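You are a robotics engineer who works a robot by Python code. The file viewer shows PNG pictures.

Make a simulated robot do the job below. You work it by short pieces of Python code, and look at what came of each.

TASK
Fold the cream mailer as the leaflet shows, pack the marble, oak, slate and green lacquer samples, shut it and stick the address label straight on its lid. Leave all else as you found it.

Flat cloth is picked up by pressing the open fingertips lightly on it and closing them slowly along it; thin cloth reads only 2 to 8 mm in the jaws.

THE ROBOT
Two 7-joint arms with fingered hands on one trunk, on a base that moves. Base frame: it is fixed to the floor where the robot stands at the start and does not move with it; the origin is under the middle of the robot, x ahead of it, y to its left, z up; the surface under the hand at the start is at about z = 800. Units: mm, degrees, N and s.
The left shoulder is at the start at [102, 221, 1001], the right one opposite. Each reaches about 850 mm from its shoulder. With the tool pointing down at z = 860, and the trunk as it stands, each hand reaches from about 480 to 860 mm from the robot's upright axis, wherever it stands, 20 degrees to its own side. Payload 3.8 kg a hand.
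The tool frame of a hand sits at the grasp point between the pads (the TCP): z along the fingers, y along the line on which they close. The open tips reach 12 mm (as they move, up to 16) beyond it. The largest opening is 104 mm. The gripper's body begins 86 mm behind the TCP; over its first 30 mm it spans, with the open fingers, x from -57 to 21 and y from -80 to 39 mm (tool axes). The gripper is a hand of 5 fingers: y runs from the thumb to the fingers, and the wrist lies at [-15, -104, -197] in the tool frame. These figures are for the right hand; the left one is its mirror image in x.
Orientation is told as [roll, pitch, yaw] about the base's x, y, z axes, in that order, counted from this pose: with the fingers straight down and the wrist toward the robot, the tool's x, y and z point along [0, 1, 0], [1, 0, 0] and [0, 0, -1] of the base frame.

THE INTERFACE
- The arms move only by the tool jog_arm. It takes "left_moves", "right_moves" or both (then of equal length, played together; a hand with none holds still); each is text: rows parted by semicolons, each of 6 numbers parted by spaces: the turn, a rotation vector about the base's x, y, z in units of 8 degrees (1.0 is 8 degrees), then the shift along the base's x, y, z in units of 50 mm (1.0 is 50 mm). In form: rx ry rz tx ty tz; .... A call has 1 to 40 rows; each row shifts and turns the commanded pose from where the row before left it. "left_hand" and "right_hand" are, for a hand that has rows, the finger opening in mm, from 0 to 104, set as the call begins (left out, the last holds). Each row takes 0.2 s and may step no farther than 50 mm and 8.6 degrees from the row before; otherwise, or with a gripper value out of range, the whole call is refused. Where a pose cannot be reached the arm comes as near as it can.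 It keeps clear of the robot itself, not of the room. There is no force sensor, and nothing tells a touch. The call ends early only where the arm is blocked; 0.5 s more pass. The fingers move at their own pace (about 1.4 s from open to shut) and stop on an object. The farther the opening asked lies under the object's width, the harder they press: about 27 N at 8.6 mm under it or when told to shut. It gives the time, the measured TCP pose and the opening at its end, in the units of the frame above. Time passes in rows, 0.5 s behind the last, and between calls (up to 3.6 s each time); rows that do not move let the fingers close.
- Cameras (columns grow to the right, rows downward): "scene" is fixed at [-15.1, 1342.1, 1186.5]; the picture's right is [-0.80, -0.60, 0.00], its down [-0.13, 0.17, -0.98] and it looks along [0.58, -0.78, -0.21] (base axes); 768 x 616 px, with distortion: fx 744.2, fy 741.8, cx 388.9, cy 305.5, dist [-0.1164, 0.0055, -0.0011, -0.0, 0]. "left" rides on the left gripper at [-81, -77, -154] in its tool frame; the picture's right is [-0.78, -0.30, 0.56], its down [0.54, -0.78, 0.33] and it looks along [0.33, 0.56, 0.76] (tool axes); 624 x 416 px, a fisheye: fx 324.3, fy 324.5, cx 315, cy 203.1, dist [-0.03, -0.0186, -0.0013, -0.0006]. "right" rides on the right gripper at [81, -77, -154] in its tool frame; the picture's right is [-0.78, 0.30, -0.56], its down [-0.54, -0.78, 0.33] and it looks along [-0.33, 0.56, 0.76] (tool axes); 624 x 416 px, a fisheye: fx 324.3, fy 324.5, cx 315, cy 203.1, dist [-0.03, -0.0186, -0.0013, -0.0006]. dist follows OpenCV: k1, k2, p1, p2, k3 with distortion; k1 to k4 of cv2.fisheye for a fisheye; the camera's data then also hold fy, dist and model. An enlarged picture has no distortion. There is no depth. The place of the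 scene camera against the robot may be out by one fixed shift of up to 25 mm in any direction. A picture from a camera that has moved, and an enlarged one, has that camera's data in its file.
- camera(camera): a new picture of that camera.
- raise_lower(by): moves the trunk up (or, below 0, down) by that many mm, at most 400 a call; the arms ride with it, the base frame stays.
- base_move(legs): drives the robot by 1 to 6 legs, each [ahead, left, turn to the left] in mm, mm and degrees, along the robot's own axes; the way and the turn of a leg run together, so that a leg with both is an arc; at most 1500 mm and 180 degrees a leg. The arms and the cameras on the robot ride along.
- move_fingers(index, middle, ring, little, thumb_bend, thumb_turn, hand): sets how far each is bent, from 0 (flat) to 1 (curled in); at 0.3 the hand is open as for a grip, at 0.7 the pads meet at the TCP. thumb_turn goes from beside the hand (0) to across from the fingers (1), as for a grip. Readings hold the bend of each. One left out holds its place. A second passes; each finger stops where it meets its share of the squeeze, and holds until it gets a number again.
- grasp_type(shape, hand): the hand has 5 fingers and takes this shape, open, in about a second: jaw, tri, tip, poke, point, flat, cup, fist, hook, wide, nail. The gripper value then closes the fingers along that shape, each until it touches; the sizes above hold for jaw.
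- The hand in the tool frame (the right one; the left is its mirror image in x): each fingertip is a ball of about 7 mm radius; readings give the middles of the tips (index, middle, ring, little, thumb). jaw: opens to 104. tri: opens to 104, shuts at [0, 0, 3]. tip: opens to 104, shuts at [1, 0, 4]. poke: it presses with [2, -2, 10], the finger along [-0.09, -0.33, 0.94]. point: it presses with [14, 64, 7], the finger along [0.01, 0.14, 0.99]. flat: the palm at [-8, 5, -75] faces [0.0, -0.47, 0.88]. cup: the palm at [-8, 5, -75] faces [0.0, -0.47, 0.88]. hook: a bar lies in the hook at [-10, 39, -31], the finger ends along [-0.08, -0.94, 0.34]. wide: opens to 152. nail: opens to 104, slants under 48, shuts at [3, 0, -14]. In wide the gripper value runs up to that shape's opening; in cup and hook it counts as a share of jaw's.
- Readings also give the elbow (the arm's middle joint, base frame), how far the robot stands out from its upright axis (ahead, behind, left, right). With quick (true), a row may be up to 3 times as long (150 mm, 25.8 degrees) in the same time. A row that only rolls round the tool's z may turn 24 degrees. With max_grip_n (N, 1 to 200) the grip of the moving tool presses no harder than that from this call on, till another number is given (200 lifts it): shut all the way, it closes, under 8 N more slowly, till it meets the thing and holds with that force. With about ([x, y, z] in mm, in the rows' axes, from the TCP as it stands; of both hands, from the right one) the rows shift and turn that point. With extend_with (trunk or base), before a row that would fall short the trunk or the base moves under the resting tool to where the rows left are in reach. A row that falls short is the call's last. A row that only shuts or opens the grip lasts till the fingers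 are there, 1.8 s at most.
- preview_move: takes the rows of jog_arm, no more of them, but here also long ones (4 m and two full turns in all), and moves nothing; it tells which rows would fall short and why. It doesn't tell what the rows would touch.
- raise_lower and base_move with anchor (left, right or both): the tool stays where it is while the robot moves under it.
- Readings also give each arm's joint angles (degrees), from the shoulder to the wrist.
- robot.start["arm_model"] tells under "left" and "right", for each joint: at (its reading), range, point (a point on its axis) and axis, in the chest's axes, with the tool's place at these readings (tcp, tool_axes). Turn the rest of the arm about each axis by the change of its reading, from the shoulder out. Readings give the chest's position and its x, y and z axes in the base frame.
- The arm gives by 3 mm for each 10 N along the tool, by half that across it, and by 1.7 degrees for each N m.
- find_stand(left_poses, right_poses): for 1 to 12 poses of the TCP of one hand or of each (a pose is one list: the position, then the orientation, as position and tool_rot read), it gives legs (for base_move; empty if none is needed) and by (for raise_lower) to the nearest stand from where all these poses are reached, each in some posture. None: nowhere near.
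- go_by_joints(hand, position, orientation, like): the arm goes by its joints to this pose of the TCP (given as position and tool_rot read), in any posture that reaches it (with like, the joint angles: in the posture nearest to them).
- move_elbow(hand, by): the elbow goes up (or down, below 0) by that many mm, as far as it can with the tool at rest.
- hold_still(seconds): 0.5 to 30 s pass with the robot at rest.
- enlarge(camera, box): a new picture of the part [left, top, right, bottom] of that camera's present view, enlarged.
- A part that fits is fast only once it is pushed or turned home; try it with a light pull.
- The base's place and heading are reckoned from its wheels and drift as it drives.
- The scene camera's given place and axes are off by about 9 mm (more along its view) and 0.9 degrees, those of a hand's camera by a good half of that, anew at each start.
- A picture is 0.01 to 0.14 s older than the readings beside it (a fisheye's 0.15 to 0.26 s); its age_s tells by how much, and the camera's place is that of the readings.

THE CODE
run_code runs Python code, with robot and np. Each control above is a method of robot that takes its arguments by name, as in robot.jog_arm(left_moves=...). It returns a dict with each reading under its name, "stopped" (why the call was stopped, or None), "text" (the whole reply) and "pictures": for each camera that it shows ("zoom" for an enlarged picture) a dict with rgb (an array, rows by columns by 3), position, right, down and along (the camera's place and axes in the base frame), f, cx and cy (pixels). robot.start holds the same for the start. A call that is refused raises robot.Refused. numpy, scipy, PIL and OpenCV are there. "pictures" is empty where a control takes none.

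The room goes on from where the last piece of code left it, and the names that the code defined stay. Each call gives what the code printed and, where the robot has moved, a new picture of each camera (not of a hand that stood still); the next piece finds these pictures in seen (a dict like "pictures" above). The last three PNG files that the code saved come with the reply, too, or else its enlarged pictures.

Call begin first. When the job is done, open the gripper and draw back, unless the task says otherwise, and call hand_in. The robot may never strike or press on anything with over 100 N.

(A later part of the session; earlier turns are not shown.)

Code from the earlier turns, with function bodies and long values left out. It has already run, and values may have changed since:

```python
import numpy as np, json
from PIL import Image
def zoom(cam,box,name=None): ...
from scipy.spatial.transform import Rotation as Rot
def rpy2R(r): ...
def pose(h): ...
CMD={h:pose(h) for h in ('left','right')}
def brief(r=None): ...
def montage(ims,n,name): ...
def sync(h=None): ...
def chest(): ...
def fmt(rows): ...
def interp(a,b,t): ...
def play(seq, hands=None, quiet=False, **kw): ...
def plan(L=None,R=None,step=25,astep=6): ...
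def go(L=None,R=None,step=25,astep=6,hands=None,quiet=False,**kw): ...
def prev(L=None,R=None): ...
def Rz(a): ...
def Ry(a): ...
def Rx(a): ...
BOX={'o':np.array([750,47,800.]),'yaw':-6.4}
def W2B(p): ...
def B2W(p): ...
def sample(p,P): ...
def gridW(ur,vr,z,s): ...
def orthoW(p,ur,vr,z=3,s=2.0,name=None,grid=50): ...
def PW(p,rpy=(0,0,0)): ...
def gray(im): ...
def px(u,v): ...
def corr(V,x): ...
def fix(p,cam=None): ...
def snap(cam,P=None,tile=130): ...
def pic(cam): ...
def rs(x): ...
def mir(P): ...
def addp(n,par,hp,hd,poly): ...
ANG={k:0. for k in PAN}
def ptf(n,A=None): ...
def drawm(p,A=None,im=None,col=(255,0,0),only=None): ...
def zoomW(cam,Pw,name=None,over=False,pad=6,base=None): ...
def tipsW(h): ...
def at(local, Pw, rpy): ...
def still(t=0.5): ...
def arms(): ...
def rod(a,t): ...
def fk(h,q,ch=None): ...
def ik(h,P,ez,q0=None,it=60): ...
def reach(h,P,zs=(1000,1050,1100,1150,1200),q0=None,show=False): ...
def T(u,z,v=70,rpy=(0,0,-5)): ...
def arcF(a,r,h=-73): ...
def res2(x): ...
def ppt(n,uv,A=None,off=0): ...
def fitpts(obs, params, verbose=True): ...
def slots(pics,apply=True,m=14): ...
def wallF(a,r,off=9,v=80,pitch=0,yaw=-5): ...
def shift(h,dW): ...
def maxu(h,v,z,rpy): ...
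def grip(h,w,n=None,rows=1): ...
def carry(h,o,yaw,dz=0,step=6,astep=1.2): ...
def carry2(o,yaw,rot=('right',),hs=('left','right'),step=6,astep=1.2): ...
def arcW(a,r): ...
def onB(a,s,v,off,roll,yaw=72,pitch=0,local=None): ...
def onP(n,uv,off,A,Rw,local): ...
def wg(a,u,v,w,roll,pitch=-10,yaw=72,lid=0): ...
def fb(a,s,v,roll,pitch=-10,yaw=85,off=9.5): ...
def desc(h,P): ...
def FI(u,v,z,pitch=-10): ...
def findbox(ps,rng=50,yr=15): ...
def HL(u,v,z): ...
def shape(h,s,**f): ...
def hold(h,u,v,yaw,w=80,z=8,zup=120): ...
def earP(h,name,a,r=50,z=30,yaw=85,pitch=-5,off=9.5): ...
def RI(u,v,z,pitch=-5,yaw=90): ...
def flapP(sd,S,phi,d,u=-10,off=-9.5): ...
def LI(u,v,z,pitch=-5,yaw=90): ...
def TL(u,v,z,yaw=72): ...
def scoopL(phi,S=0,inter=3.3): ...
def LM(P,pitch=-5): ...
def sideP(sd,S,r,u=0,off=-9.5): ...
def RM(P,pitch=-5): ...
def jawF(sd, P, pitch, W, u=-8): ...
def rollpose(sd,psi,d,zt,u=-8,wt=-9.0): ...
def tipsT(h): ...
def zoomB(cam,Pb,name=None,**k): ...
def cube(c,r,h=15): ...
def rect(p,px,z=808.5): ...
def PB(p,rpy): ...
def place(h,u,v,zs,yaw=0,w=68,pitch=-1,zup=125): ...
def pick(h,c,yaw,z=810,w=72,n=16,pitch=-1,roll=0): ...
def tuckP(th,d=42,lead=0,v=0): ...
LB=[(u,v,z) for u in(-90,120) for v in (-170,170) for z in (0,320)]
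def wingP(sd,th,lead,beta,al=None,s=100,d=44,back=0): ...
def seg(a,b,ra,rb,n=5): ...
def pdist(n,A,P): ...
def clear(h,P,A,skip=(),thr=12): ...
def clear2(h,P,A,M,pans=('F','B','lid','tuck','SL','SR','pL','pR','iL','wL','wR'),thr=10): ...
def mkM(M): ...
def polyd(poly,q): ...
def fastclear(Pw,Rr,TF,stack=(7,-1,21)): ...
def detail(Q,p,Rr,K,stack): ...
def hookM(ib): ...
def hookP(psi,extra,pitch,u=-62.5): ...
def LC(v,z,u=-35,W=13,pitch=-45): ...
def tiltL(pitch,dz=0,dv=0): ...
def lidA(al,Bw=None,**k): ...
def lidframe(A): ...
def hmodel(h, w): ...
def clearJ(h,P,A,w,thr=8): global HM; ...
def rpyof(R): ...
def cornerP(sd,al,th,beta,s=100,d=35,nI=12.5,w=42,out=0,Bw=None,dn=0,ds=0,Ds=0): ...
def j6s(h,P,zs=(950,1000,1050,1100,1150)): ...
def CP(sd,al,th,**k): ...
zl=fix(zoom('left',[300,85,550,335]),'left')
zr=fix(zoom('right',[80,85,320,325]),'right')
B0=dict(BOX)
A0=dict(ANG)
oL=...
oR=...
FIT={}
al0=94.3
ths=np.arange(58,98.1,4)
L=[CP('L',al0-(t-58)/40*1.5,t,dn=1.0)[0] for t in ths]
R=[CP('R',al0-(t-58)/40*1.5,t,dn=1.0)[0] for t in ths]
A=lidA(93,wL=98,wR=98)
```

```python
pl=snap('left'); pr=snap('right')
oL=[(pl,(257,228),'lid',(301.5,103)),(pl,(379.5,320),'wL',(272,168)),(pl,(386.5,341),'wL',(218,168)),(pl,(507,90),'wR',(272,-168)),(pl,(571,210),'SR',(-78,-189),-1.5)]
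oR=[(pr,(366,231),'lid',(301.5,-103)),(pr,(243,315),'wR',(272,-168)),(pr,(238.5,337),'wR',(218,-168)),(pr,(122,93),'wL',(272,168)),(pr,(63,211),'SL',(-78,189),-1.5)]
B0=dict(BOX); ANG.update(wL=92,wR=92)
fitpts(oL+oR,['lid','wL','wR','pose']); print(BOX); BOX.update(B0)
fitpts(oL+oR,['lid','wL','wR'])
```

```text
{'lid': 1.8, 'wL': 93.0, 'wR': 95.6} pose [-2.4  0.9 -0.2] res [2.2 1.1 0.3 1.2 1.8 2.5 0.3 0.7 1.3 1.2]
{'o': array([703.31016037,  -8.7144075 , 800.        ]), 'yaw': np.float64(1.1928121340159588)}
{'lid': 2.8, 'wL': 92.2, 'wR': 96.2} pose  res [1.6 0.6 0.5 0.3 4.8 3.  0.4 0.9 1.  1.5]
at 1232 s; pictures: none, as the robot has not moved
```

```python
def step2(al,thL=102,thR=100,ds=-2,dn=0):
    Bw=np.interp(al,[70,93],[89.5,87.5])
    return CP('L',al,thL,Bw=Bw,ds=ds,dn=dn)[0],CP('R',al,thR,Bw=Bw,ds=ds,dn=dn)[0]
als=np.arange(92,67.9,-2.0)
S=[step2(a,ds=np.interp(a,[80,92],[-2,-0.5])) for a in als]
go([s[0] for s in S],[s[1] for s in S],5,3); still(0.8); brief()
print(np.round(tipsW('left')[[0,4]],1),np.round(tipsW('right')[[0,4]],1))
A=lidA(68,89.5,wL=97,wR=97)
pl=snap('left'); pr=snap('right')
for p,f in ((pl,'a.png'),(pr,'b.png')):
    Image.fromarray(drawm(p,A,only=['lid','wL','wR','SL','SR'])).resize((936,624)).save(f)
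zs=zoomW('scene',LB); Image.fromarray(drawm(zs,A,only=['lid','wL','wR','SL','F'])).save('c.png')
```

```text
t=1235.3 stop=None
 l p=[733.3, 80.5, 964.9] rot=[-7.3, -12.9, -33.8] w=42.4 err=[-1.   0.7  2. ] aerr=[ 0.2 -0.  -0.1]
 r p=[739.5, -97.7, 962.6] rot=[7.6, -12.7, 36.9] w=44.9 err=[ 0.8  0.9 -0.3] aerr=[-0.1  0.3  0.3]
t=1236.1 stop=None
 l p=[733.4, 79.7, 964.7] rot=[-7.3, -12.9, -33.8] w=45.6 err=[-0.9 -0.1  1.8] aerr=[ 0.2 -0.  -0.1]
 r p=[739.8, -97.9, 962.7] rot=[7.8, -12.6, 36.7] w=44.0 err=[ 1.1  0.7 -0.2] aerr=[0.  0.5 0.2]
[[ 49.4  67.  168.1]
 [  5.2 104.8 154.6]] [[  52.   -67.3  166.2]
 [   8.4 -105.8  153.1]]
at 1236 s; pictures: scene, right, left, a.png, b.png, c.png
```

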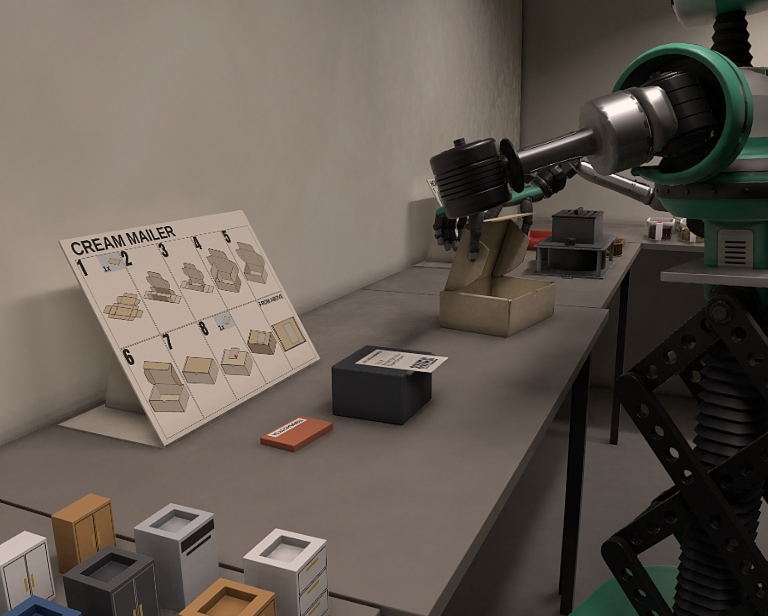

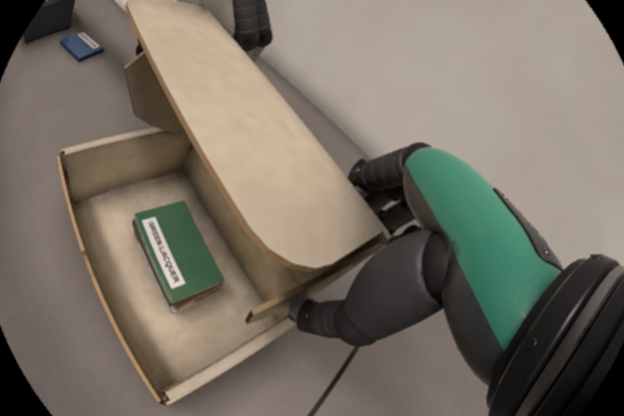

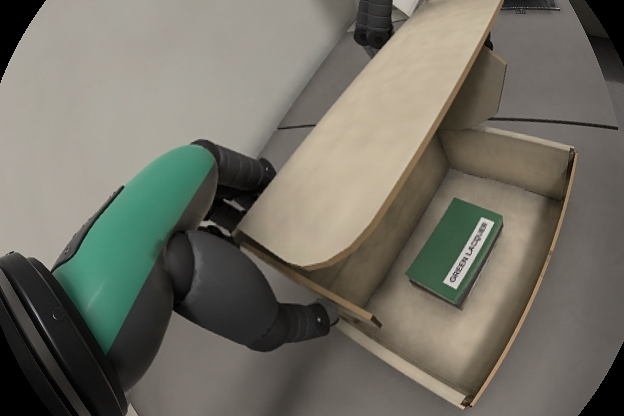

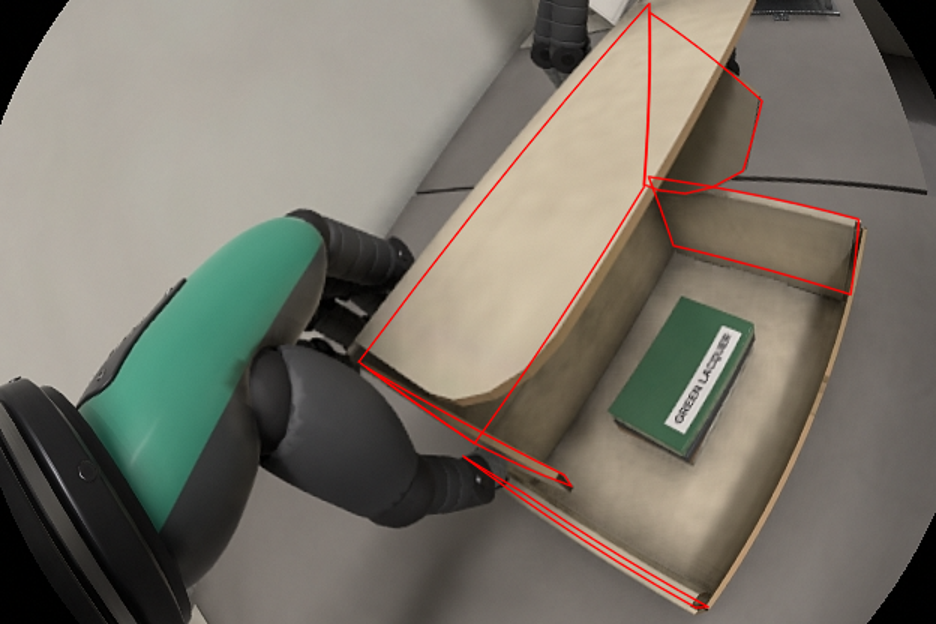

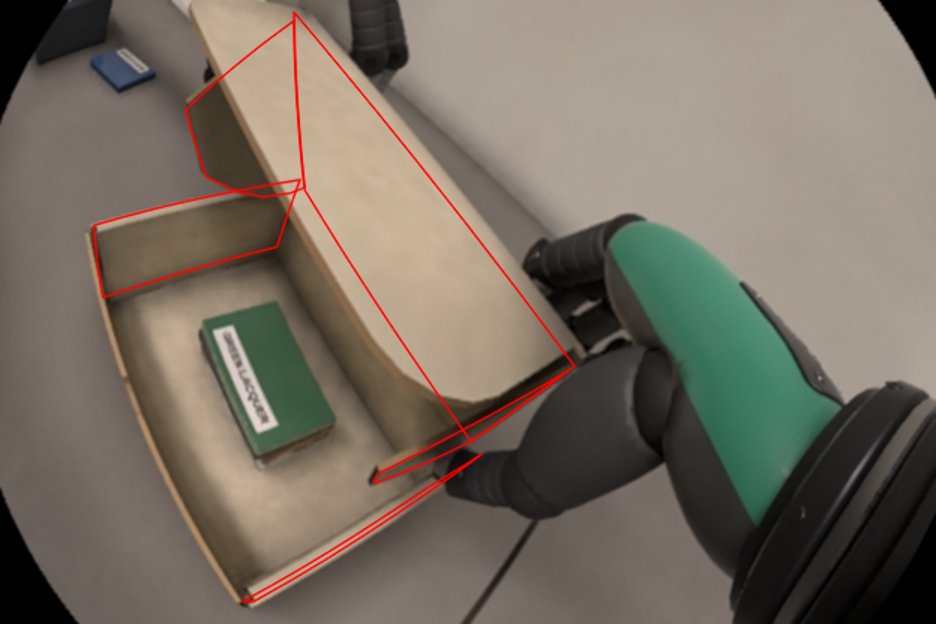

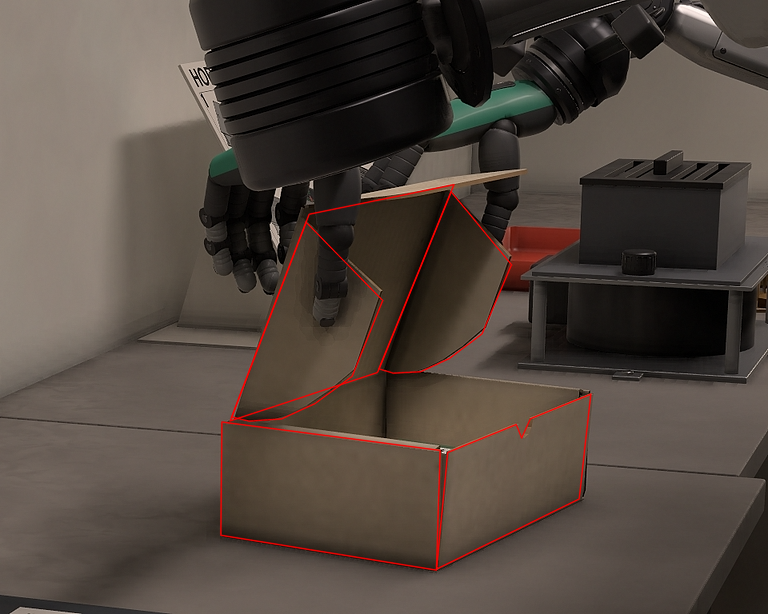

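```python
als=np.arange(66.5,49.9,-1.5)
S=[step2(a,thL=102,thR=101) for a in als]
go([s[0] for s in S],[s[1] for s in S],5,3); still(0.8); brief()
A=lidA(51,89.5,wL=97,wR=97)
zs=zoomW('scene',[(-130,-113,0),(80,113,0),(80,113,220),(-130,-113,220)]); Image.fromarray(zs['rgb']).save('c.png')
zl=zoomW('left',[(-80,90,60),(80,120,60),(0,110,150)],'a.png'); zr=zoomW('right',[(-80,-90,60),(80,-120,60),(0,-110,150)],'b.png')
```

```text
t=1239.0 stop=None
 l p=[711.5, 82.3, 942.6] rot=[1.3, -19.4, -31.2] w=44.6 err=[-1.7  1.7  2. ] aerr=[0.4 0.  0.1]
 r p=[719.6, -98.4, 940.5] rot=[-1.0, -19.3, 33.9] w=45.5 err=[ 2.   1.5 -0.1] aerr=[-0.2  0.2 -0.1]
t=1239.8 stop=None
 l p=[711.4, 82.2, 942.6] rot=[1.3, -19.4, -31.2] w=44.6 err=[-1.8  1.6  2. ] aerr=[0.4 0.  0.1]
 r p=[719.5, -98.3, 940.6] rot=[-1.0, -19.3, 33.9] w=44.9 err=[ 1.9  1.6 -0. ] aerr=[-0.2  0.2 -0.1]
at 1240 s; pictures: scene, right, left, c.png, a.png, b.png
```

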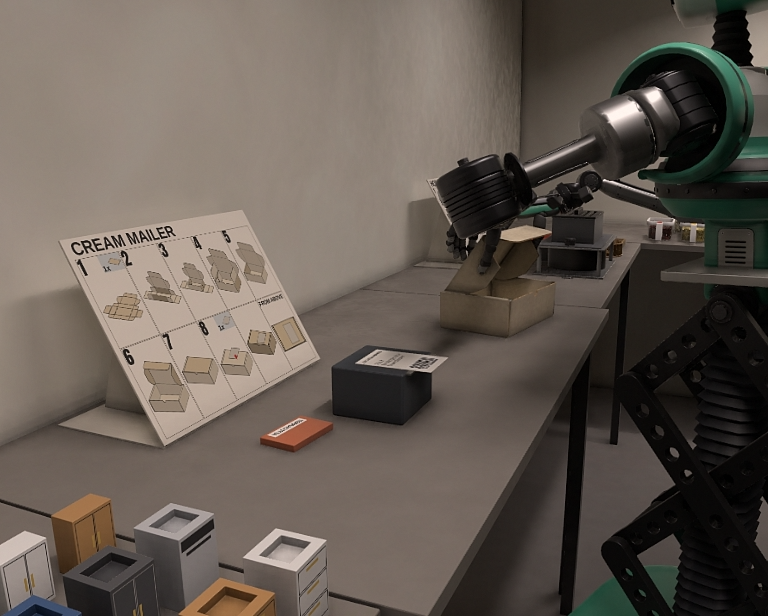

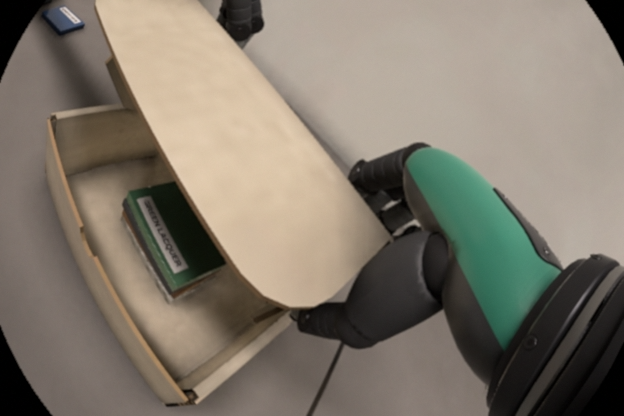

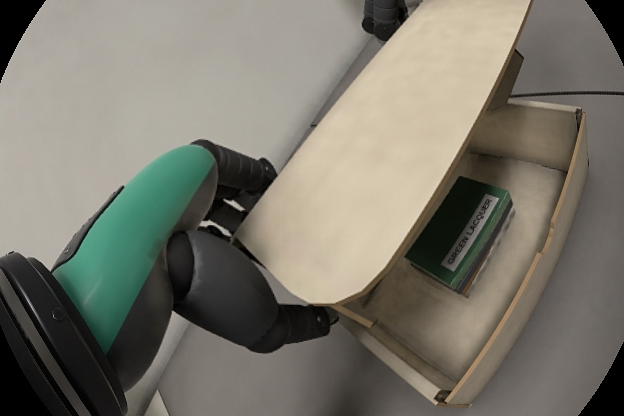

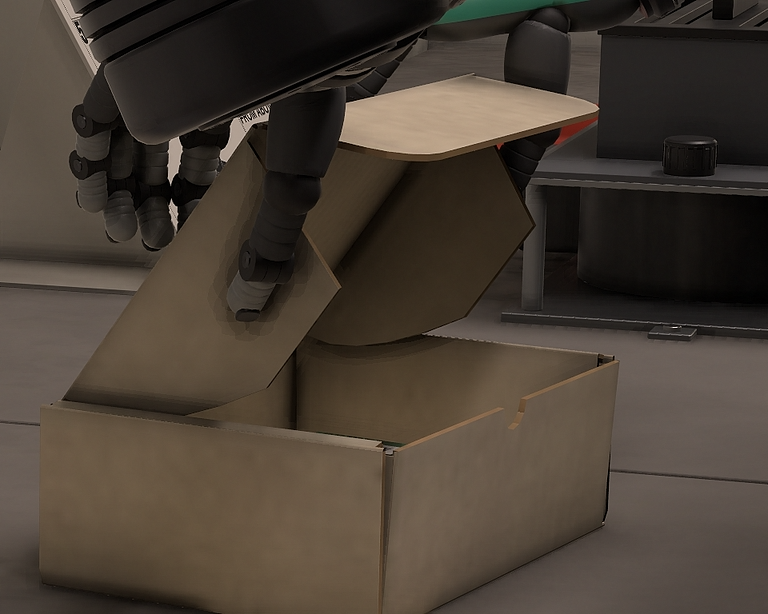

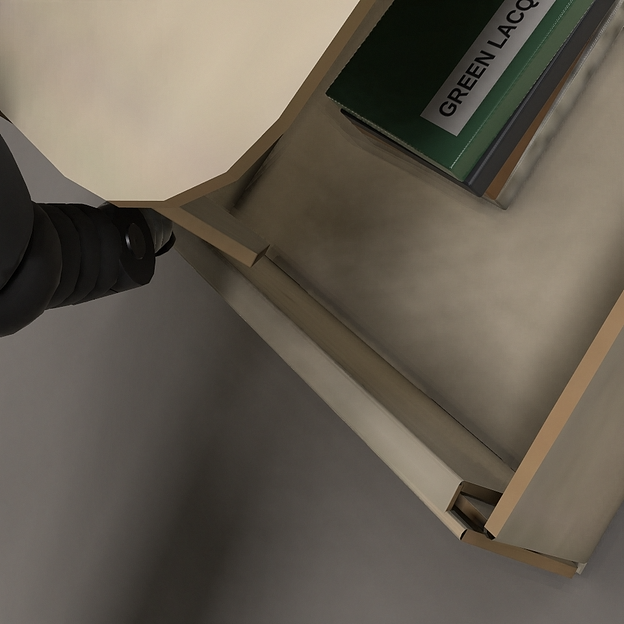

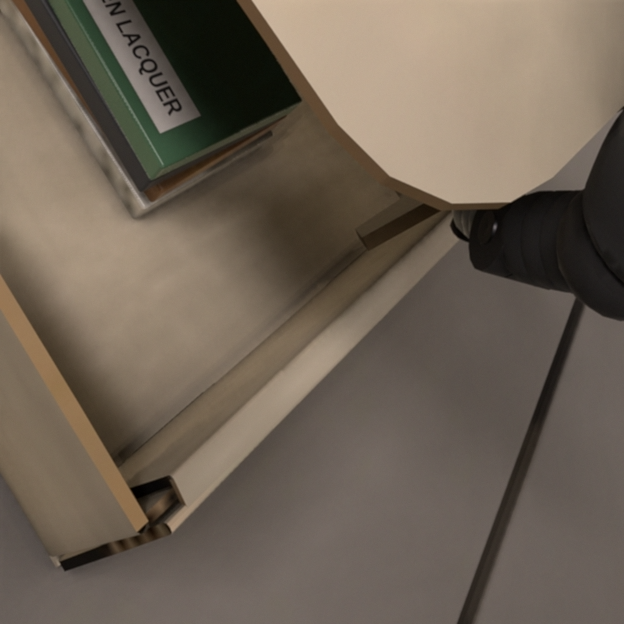

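```python
als=np.arange(48.5,32.9,-1.5)
S=[step2(a,thL=np.interp(a,[33,45],[98,102]),thR=np.interp(a,[33,45],[97,101])) for a in als]
go([s[0] for s in S],[s[1] for s in S],5,3); still(0.8); brief(); arms()
print(np.round(tipsW('left'),1),np.round(tipsW('right'),1))
A=lidA(34,89.5,wL=93,wR=93)
zs=zoomW('scene',[(-130,-113,0),(80,113,0),(80,113,220),(-130,-113,220)]); Image.fromarray(drawm(zs,A,only=['lid','tuck','wL','SL','F'])).save('c.png')
pl=snap('left'); pr=snap('right')
for p,f in ((pl,'a.png'),(pr,'b.png')):
    Image.fromarray(drawm(p,A,only=['lid','tuck','SL','SR','F'])).resize((936,624)).save(f)
```

```text
t=1242.4 stop=None
 l p=[700.5, 86.6, 918.7] rot=[4.9, -27.5, -25.7] w=45.1 err=[-1.1  0.9  2.2] aerr=[ 0.2 -0.1  0.3]
 r p=[707.3, -104.3, 917.6] rot=[-4.7, -27.5, 28.7] w=42.1 err=[1.  1.1 1.1] aerr=[ 0.1  0.  -0.1]
t=1243.2 stop=None
 l p=[700.4, 86.8, 919.1] rot=[4.9, -27.5, -25.7] w=43.5 err=[-1.2  1.1  2.6] aerr=[ 0.2 -0.1  0.3]
 r p=[707.5, -104.7, 917.3] rot=[-4.7, -27.5, 28.7] w=44.5 err=[1.2 0.7 0.8] aerr=[ 0.1  0.  -0.1]
left elbow [459.4, 485.4, 1075.9] q [50.9, 46.8, -79.0, 123.2, -7.7, -61.5, 73.0]
right elbow [242.7, -317.4, 997.8] q [7.8, 41.0, -19.3, 117.2, 39.0, -37.4, -2.5]
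[[ 19.8  78.5 127.1]
 [ 25.9  94.9 129.5]
 [ 31.3 111.  135.6]
 [ 34.4 123.6 148.5]
 [-25.6 108.7 102.9]] [[  21.4  -77.3  126.7]
 [  28.7  -92.8  127.8]
 [  34.5 -108.5  132.9]
 [  36.5 -122.1  145.5]
 [ -22.8 -107.2  100.7]]
at 1243 s; pictures: scene, right, left, c.png, a.png, b.png
```

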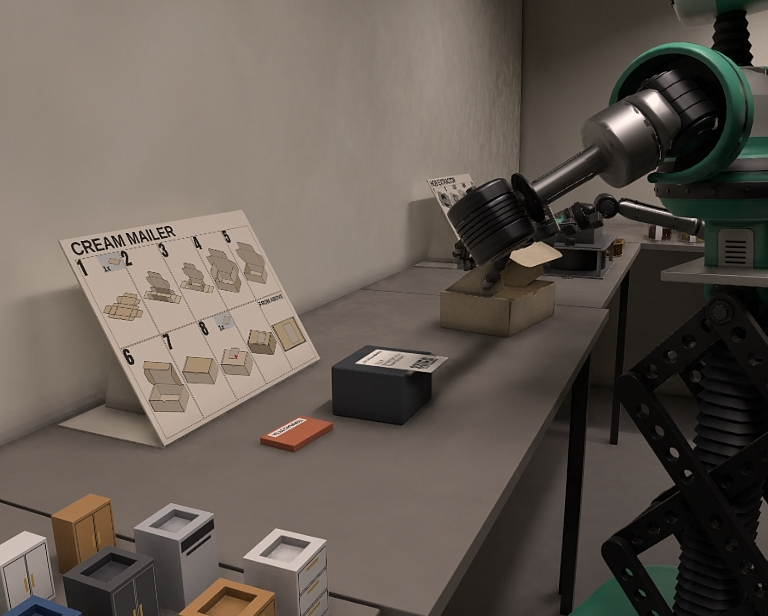

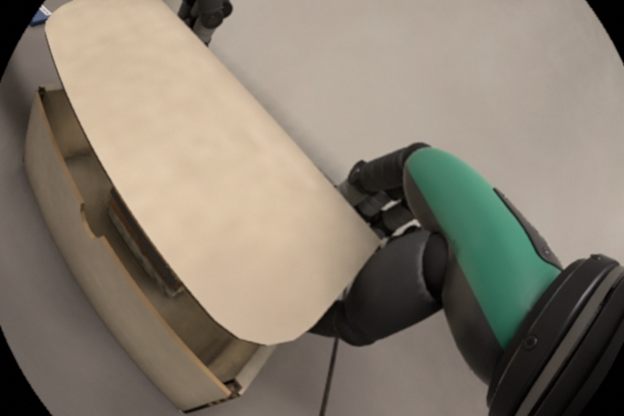

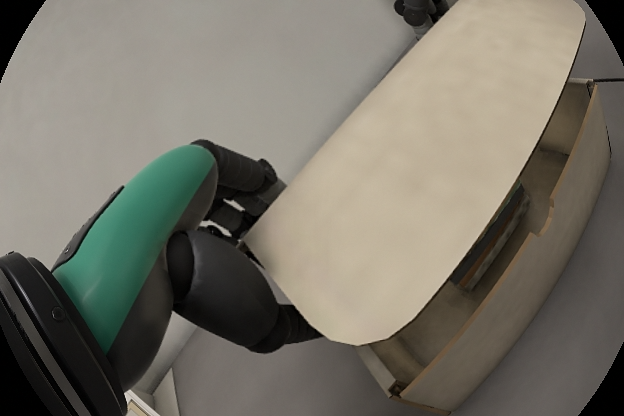

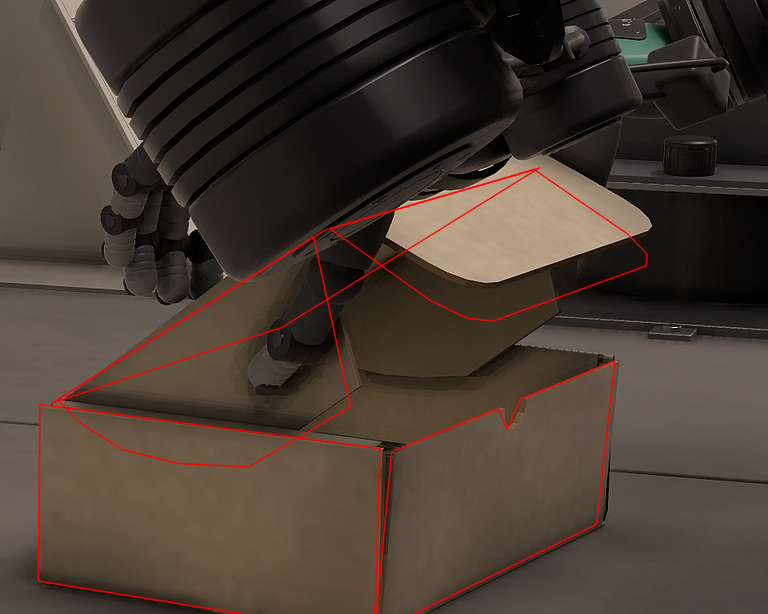

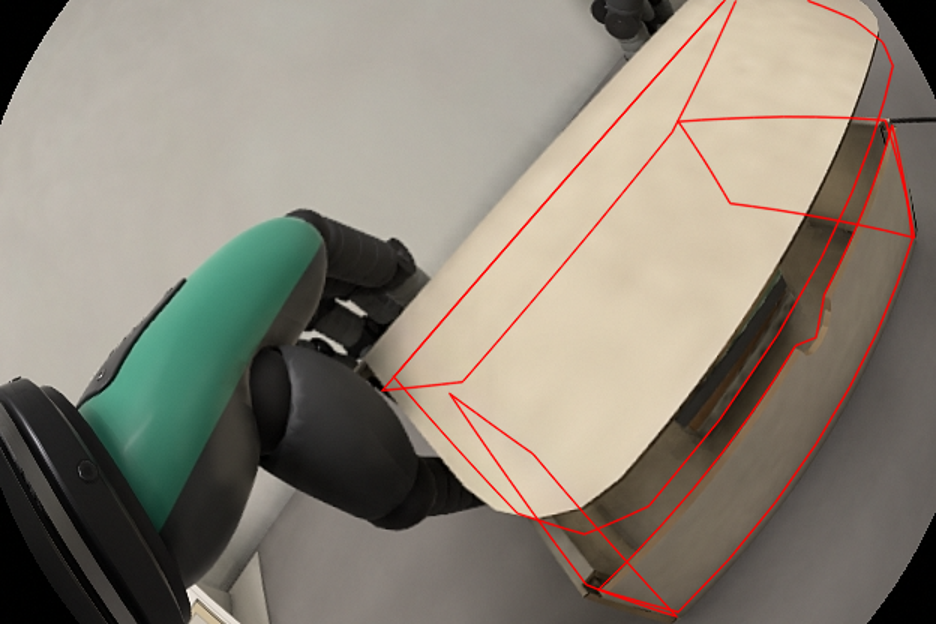

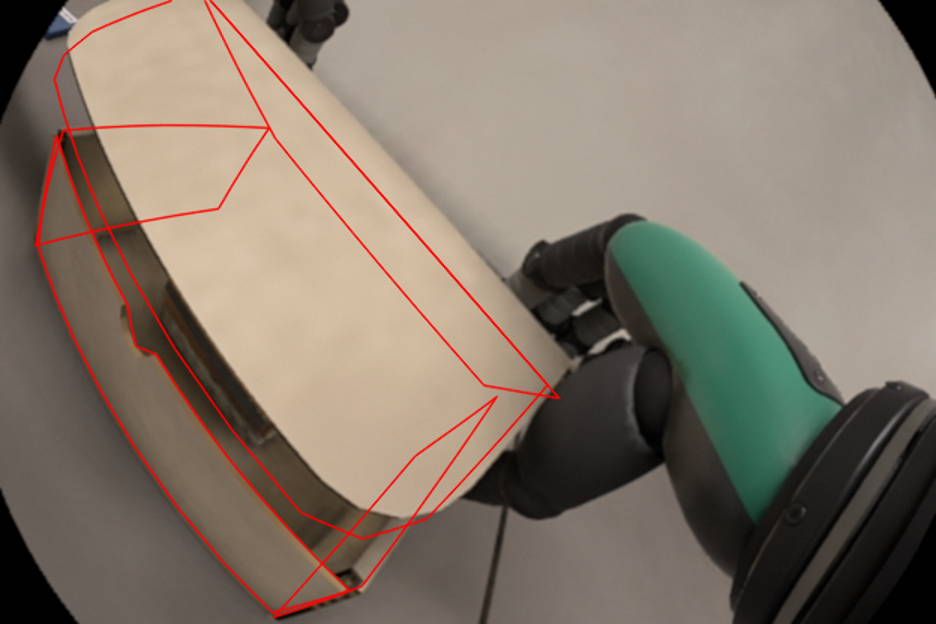

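```python
oL=[(pl,(238,243),'lid',(301.5,103)),(pl,(591,80),'SR',(-78,-189),-1.5),(pl,(390,398),'SL',(-78,189),-1.5),(pl,(596,85),'F',(-152,-111)),(pl,(399,396),'F',(-152,111)),(pl,(450,413),'SL',(-78,113),-1.5)]
oR=[(pr,(384,243),'lid',(301.5,-103)),(pr,(39,87),'SL',(-78,189),-1.5),(pr,(241,395),'SR',(-78,-189),-1.5),(pr,(232,394),'F',(-152,-111)),(pr,(185,413),'SR',(-78,-113),-1.5)]
oS=[(zs,(360,385),'wL',(272,168)),(zs,(466,376),'wR',(218,-168)),(zs,(557,315),'wR',(272,-168)),(zs,(650,225),'tuck',(372,-78)),(zs,(500,281),'tuck',(372,78))]
ANG.update(B=89.5,lid=52,wL=93,wR=93)
fitpts(oL+oR+oS,['lid','F','tuck','pose']); print(BOX,'alpha',180-ANG['B']-ANG['lid'])
def tuckC(al,th,v=-15,d=38,sF=127,nF=9,dt=0,yaw=0):
    A=lidA(al,ANG['B'],tuck=th); O,es,ev,en=lidframe(A)
    T=ppt('tuck',(301.5+d,v),A,-(9+dt)); Fp=O+sF*es+nF*en+v*ev; D=Fp-T; L=np.linalg.norm(D); p=-np.degrees(np.arctan2(D[2],D[0]))
    return at((0,0,3.5),(T+Fp)/2,(0,p,yaw)),L-15,A
for al,th in ((38,63),(35,85),(33,105),(26,103),(20,98)):
    P,w,A=tuckC(al,th); print(al,th,round(w,1),rpyof(P[1]),np.round(B2W(P[0])),clearJ('right',P,A,w),end=' '); j6s('right',P)
    print('   cam',np.round(B2W(P[0]+P[1]@[81,-77,-154])),'wrist',np.round(B2W(P[0]+P[1]@[-15,-104,-197])))
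P=pose('left'); print('left cam',np.round(B2W(P[0]+P[1]@[-81,-77,-154])),'wrist',np.round(B2W(P[0]+P[1]@[15,-104,-197])))
```

```text
{'lid': 53.0, 'F': 86.5, 'tuck': 58.0} pose [-2.3  0.7  0.4] res [2.1 1.1 1.3 1.2 0.8 1.6 3.4 1.6 0.7 0.2 1.8 2.3 1.6 2.  0.5 1.3]
{'o': array([703.42521384,  -8.8845452 , 800.        ]), 'yaw': np.float64(1.7815956520491913)} alpha 37.51479922295548
38 63 46.5 [-0.  -1.1  1.8] [-48. -15. 165.] {'idx-lid': -1, 'mid-lid': -1, 'ring-lid': 2, 'thumb-tuck': 1}  950:q6=-99,j6/15 1000:q6=-95,j6/19 1050:q6=-90,j4/19 1100:q6=-85,j4/19 1150:q6=-79,j4/19
   cam [-128.   66.  317.] wrist [-155.  -30.  360.]
35 85 42.7 [  0.  -18.    1.8] [-50. -15. 151.] {'idx-lid': -1, 'mid-lid': -1, 'ring-lid': 2, 'thumb-tuck': 1}  950:q6=-77,j4/11 1000:q6=-78,j4/11 1050:q6=-77,j4/11 1100:q6=-76,j4/11 1150:q6=-74,j4/11
   cam [-170.   66.  274.] wrist [-209.  -30.  307.]
33 105 37.6 [  0.  -33.    1.8] [-48. -15. 142.] {'idx-lid': -1, 'mid-lid': -1, 'ring-lid': 1, 'lit-lid': 6, 'lit-tuck': 8, 'thumb-tuck': 1}  950:q6=-56,j4/11 1000:q6=-64,j4/11 1050:q6=-69,j4/11 1100:q6=-73,j4/11 1150:q6=-76,j4/11
   cam [-196.   66.  229.] wrist [-242.  -30.  250.]
26 103 38.2 [ -0.  -38.7   1.8] [-55. -15. 126.] {'idx-lid': -1, 'mid-lid': -1, 'ring-lid': 1, 'lit-lid': 7, 'thumb-tuck': 1}  950:q6=-45,j4/13 1000:q6=-59,j4/13 1050:q6=-68,j4/13 1100:q6=-75,j4/13 1150:q6=-80,j4/13
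   cam [-212.   66.  198.] wrist [-260.  -30.  215.]
20 98 39.5 [ -0.  -41.4   1.8] [-61. -15. 113.] {'idx-lid': -1, 'mid-lid': -1, 'ring-lid': 1, 'lit-lid': 7, 'thumb-F': 7, 'thumb-tuck': 1}  950:q6=-38,j4/15 1000:q6=-57,j4/15 1050:q6=-68,j4/15 1100:q6=-77,j4/15 1150:q6=-84,j4/15
   cam [-221.   66.  178.] wrist [-270.  -30.  192.]
left cam [-164.   75.  214.] wrist [-164.  179.  246.]
at 1243 s; pictures: none, as the robot has not moved
```

```python
evB=Rz(BOX['yaw'])@np.array([0,1.,0]); euB=Rz(BOX['yaw'])@np.array([1.,0,0]); ez=np.array([0,0,1.])
pL,RL=CMD['left']; pR,RR=CMD['right']
go((pL+7*evB,RL),(pR-7*evB,RR),2,3,quiet=True)
pR,RR=CMD['right']; enB=euB*np.sin(np.radians(37))+ez*np.cos(np.radians(37))
go(R=[(pR-4*evB+4*enB,RR),(pR-10*evB+12*enB,RR),(pR-45*evB+20*enB,RR)],step=3,astep=3); still(0.8)
zs=zoomW('scene',[(-130,-113,0),(80,113,0),(80,113,220),(-130,-113,220)]); Image.fromarray(drawm(zs,only=['lid','tuck','wL','SL','F'])).save('c.png')
pl=snap('left'); pr=snap('right')
for p,f in ((pl,'a.png'),(pr,'b.png')):
    Image.fromarray(drawm(p,only=['lid','tuck','SL','SR','F'])).resize((936,624)).save(f)
```

```text
t=1248.5 stop=None
 l p=[699.5, 93.1, 918.0] rot=[4.9, -27.5, -25.7] w=44.4 err=[-1.9  0.4  1.5] aerr=[ 0.2 -0.1  0.3]
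 r p=[721.2, -155.4, 932.5] rot=[-4.6, -27.6, 28.6] w=44.4 err=[1.2 1.6 0. ] aerr=[ 0.2 -0.  -0.1]
at 1249 s; pictures: scene, right, left, c.png, a.png, b.png
```

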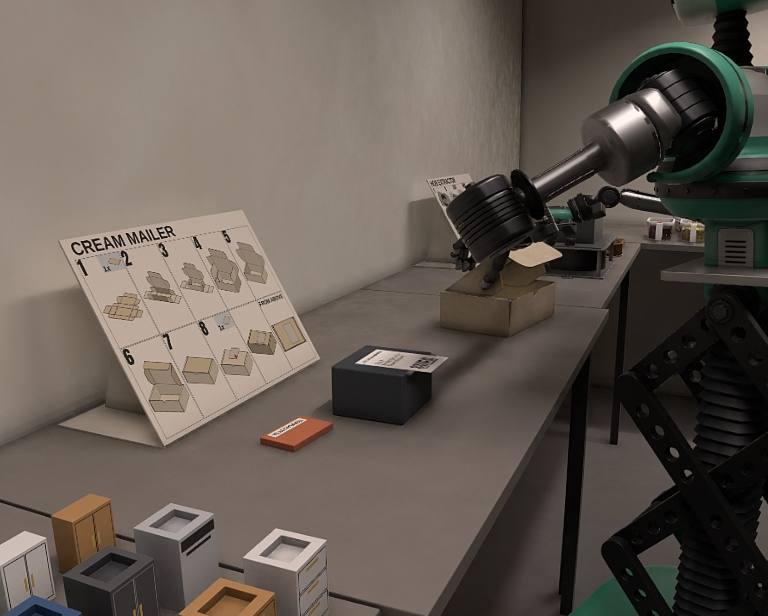

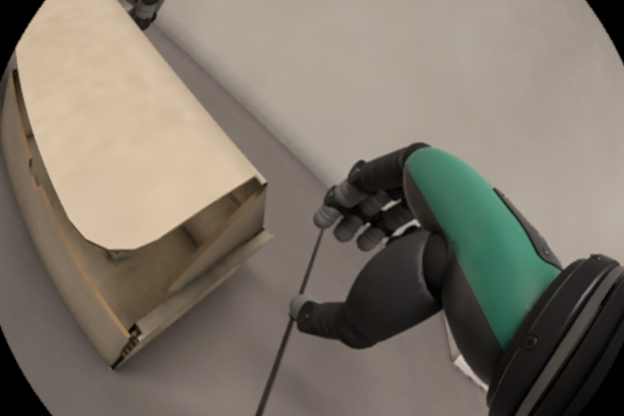

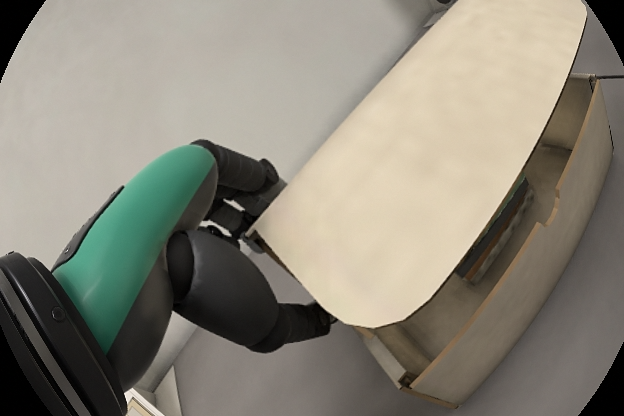

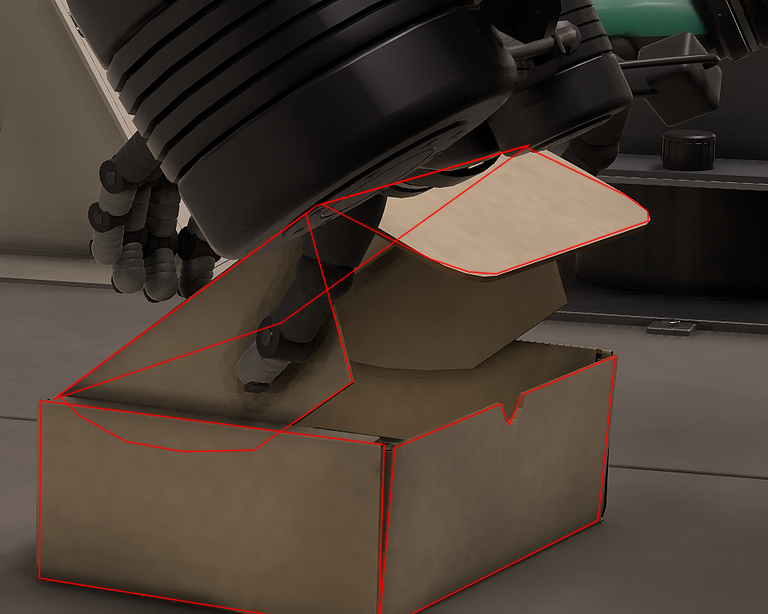

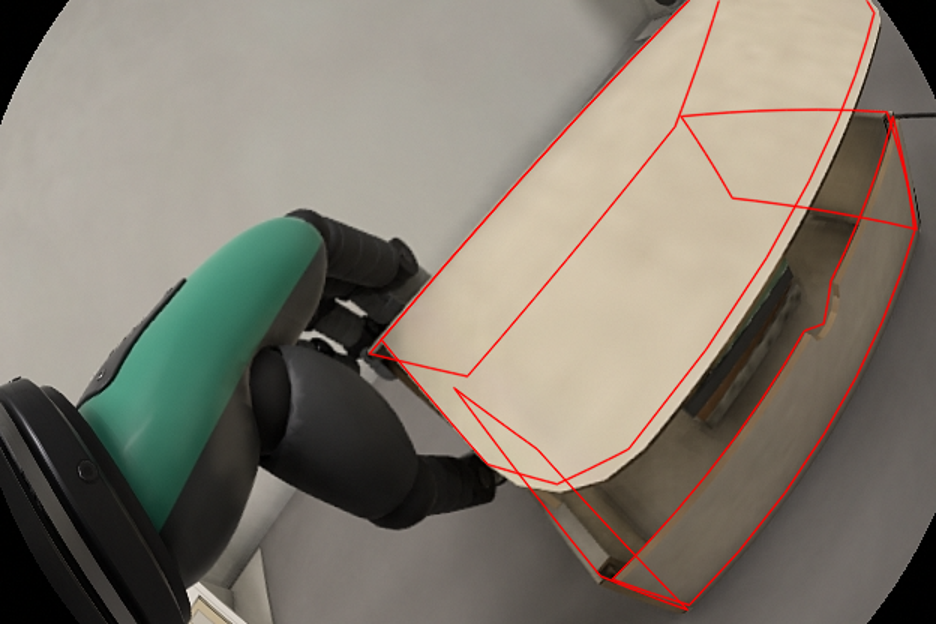

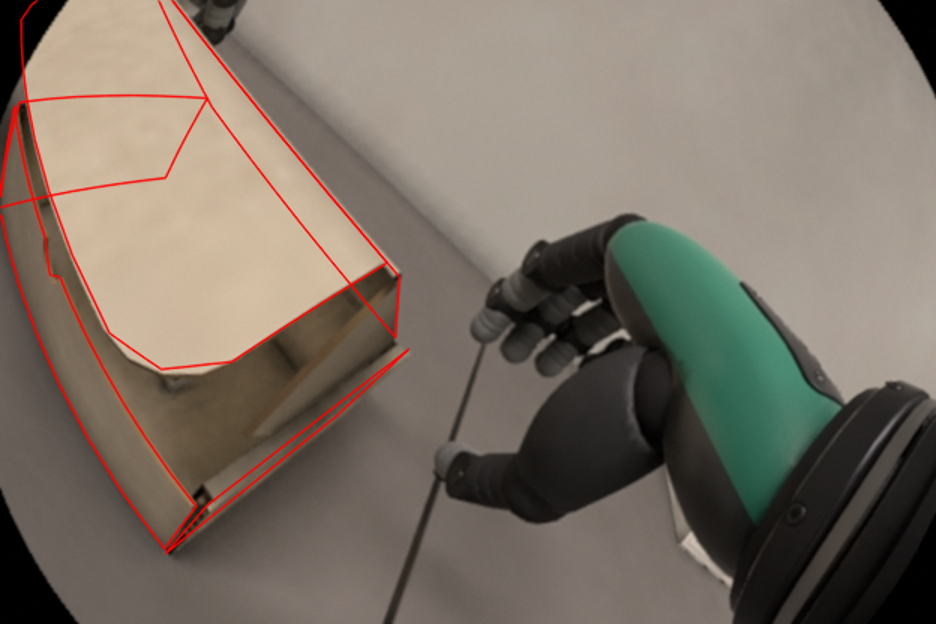

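```python
from scipy.optimize import brentq
WT=42
def TC(al,th,v=-20,d=38,nF=10,dt=0):
    sF=brentq(lambda s:tuckC(al,th,v,d,s,nF,dt)[1]-WT,100,149); P,w,A=tuckC(al,th,v,d,sF,nF,dt); return P,sF,A
for al,th in ((37.5,59),(35,85),(33,105),(26,103),(20,98)): print(round(TC(al,th)[1],1),rpyof(TC(al,th)[0][1]))
P0=TC(37.5,59,dt=3)[0]
pR,RR=CMD['right']
R=[(pR-15*evB+100*ez,RR),(P0[0]+70*ez-60*evB,P0[1]),(P0[0]+40*ez,P0[1]),(P0[0]+10*ez,P0[1])]
seq=plan(None,R,20,5)
PLh=pose('left'); lc=PLh[0]+PLh[1]@[-81,-77,-154]; lw=PLh[0]+PLh[1]@[15,-104,-197]
for P in seq['right']:
    c=P[0]+P[1]@[81,-77,-154]; print(clearJ('right',P,ANG,WT,thr=15),round(np.linalg.norm(c-lc)),round(np.linalg.norm(c-lw)))
print(prev(None,R)[:100])
```

```text
134.2 [-0.  -4.2  1.8]
129.6 [  0.  -20.7   1.8]
119.3 [ -0.  -26.3   1.8]
120.7 [  0.  -33.4   1.8]
123.8 [ -0.  -39.    1.8]
{} 214 315
{} 219 318
{} 226 321
{} 233 326
{} 242 331
{} 251 337
{} 239 321
{} 228 306
{} 219 291
{} 212 278
{} 206 266
{} 201 255
{} 199 245
{} 197 236
{} 185 220
{} 173 204
{} 162 187
{} 152 172
{} 137 162
{'idx-lid': 8, 'idx-tuck': 10, 'mid-lid': 8, 'mid-tuck': 10, 'ring-lid': 11, 'ring-tuck': 12, 'thumb-tuck': 12} 123 153
PREV 8 every row is in reach
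right fingertips at the last pose, as now bent (base frame): [[682.0, -23.0, 977.0], [682.0, -40.0, 977.0], [682.0, -57.0, 981.0], [684.0, -71.0, 993.0], [623.0, -30.0, 975.0]]
every row is in reach
right fingertips at the last pose, as now bent (base frame): [[682.0, -23.0, 9
at 1249 s; pictures: scene
```

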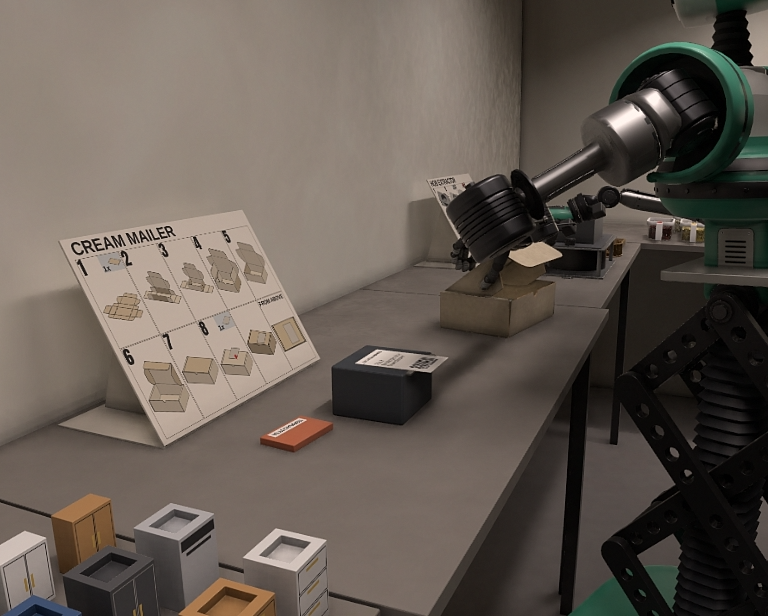

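```python
go(None,R,20,5,hands={'right':WT},quiet=True); still(0.6)
go(None,TC(36.5,59,dt=2)[0],3,3); still(0.6); arms()
print(np.round(tipsW('right'),1))
zs=zoomW('scene',[(-130,-113,0),(80,113,0),(80,113,220),(-130,-113,220)]); Image.fromarray(drawm(zs,only=['lid','tuck','wL','SL','F'])).save('c.png')
pl=snap('left'); pr=snap('right')
for p,f in ((pl,'a.png'),(pr,'b.png')):
    Image.fromarray(drawm(p,only=['lid','tuck','SL','SR','F'])).resize((936,624)).save(f)
```

```text
t=1255.8 stop=None
 l p=[699.5, 93.2, 917.9] rot=[4.9, -27.5, -25.7] w=44.3 err=[-1.9  0.5  1.4] aerr=[ 0.2 -0.1  0.3]
 r p=[650.5, -30.4, 966.4] rot=[-0.2, -3.9, 1.7] w=42.9 err=[ 0.1  0.1 -0.1] aerr=[-0.2 -0.1 -0.1]
left elbow [455.8, 492.6, 1081.2] q [51.6, 48.2, -80.0, 123.8, -7.8, -60.8, 74.0]
right elbow [355.7, -286.3, 1014.4] q [35.5, 33.1, -43.8, 127.4, 19.4, -92.5, 46.9]
[[-25.4 -14.6 164. ]
 [-24.1 -31.  164.1]
 [-24.3 -48.1 168.5]
 [-24.2 -62.8 180.6]
 [-82.  -20.1 162. ]]
at 1256 s; pictures: scene, right, c.png, a.png, b.png
```

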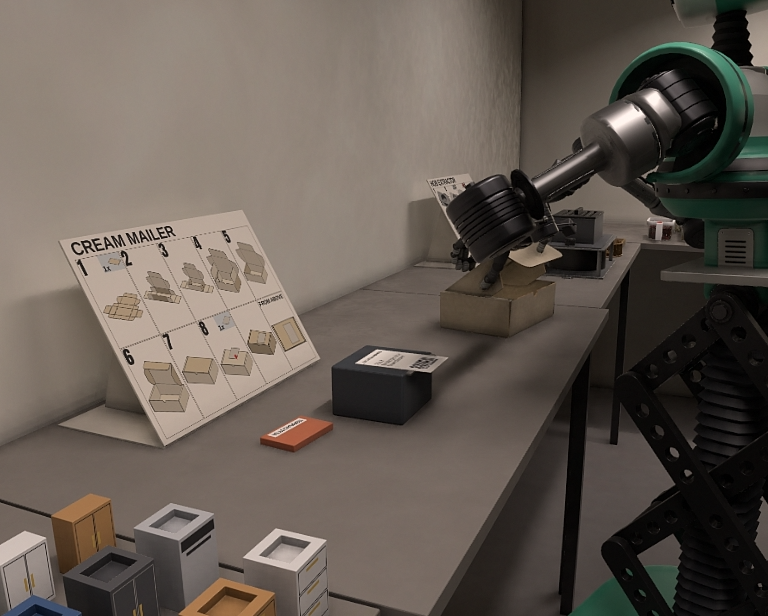

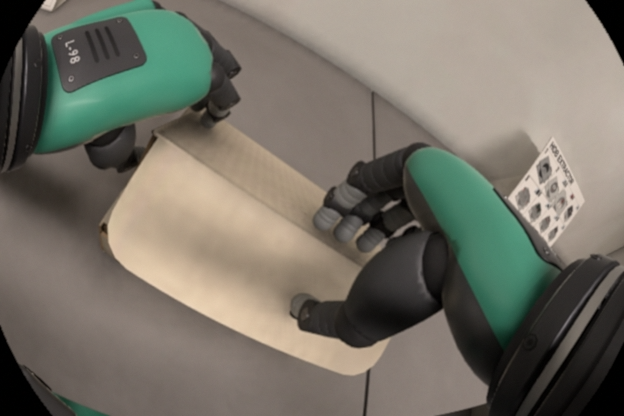

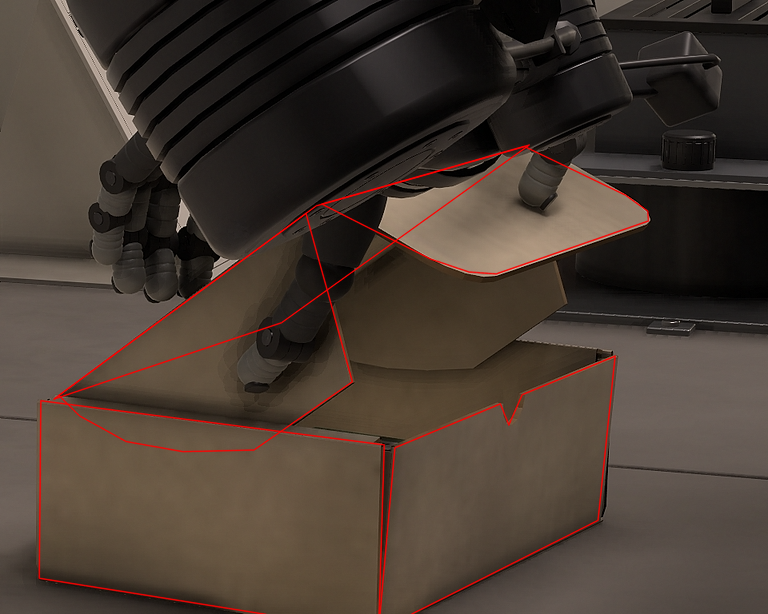

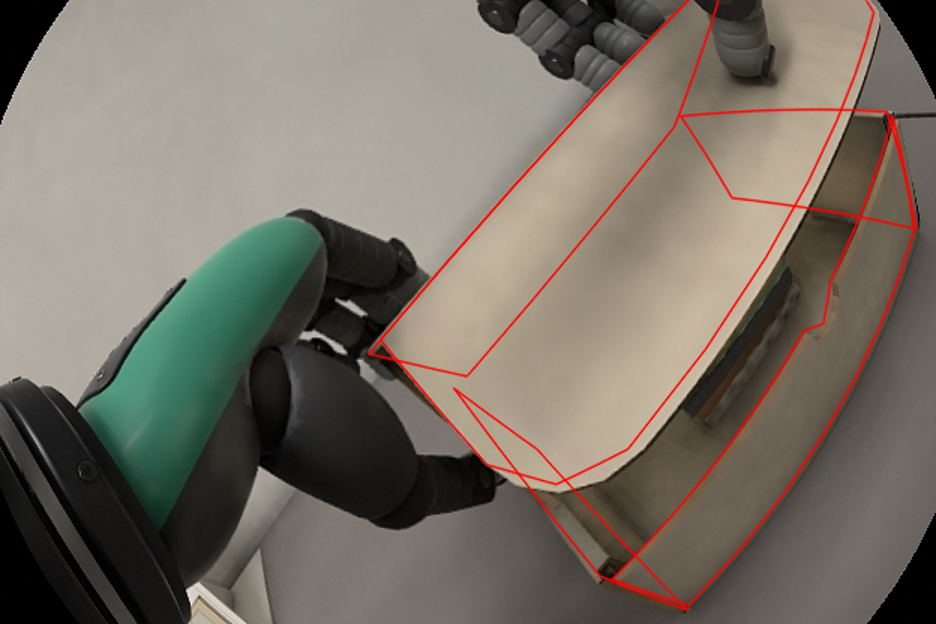

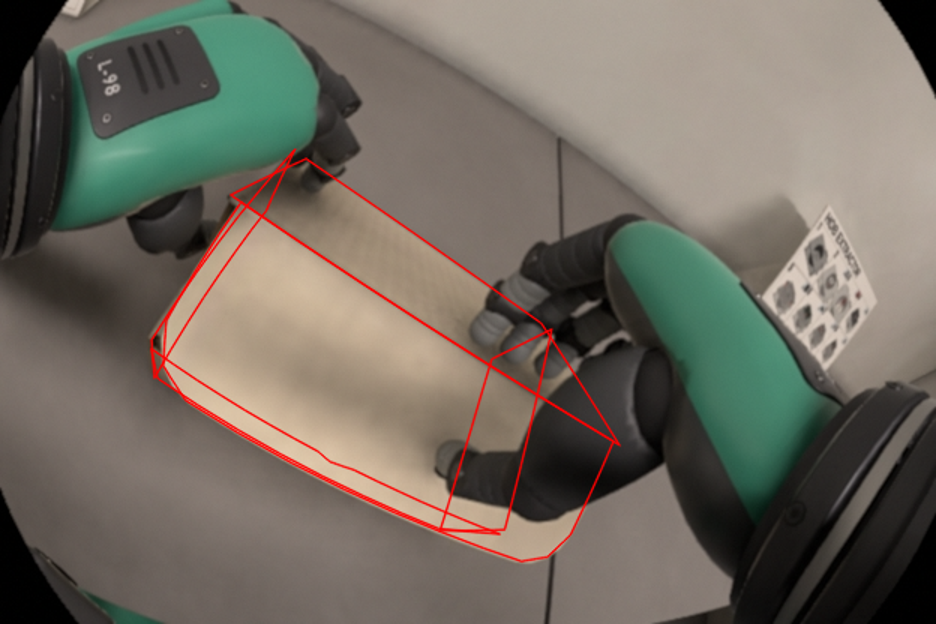

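```python
def backP(u=88,z=52,v=-12,w=90):
    R=Rz(BOX['yaw'])@Rot.from_euler('y',10,degrees=True).as_matrix()@rpy2R((0,0,-86.7))
    return (W2B((u,v,z))-R@np.array([-3,0,3.]),R)
pL,RL=CMD['left']
go(L=[(pL+2*evB+5*enB,RL),(pL+8*evB+12*enB,RL),(pL+50*evB+20*enB,RL)],step=4,astep=3,quiet=True); still(0.5)
pL,RL=CMD['left']
L=[(pL+30*evB+40*ez+30*euB,RL),backP(125,130,110),backP(115,90,-12),backP(105,52,-12)]
seq=plan(L,None,20,5)
for P in seq['left']: print(clearJ('left',P,ANG,90,thr=20),end=' ')
print(prev(L,None)[:30]); j6s('left',backP())
print(clearJ('left',backP(),ANG,90,thr=20))
```

```text
{} {} {} {} {} {} {} {} {} {} {} {} {} {} {} {} {} {} {} {} {} {} {} {} {} {'idx-B': 18, 'thumb-B': 19} PREV 10 left hand would fall short: row 8, 9, 10 (row 8: the arm is stretched; short by 20.0 mm and 0.0 degrees; the last pose is in reach with the trunk moved by -150.0 mm; with extend_with the robot looks for a place from which the rows are in reach)
left fingertips at the last pose, as now bent (base frame): [[807.0, -47.0, 852.0], [823.0, -45.0, 850.0], [841.0, -44.0, 851.0], [857.0, -45.0, 860.0], [807.0, 13.0, 853.0]]
left hand would fall short: ro
 950:x 1000:x 1050:x 1100:x 1150:x
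{'idx-B': 1, 'idx-lid': 4, 'mid-B': 18, 'thumb-B': 2, 'thumb-lid': 4}
at 1260 s; pictures: scene, left
```

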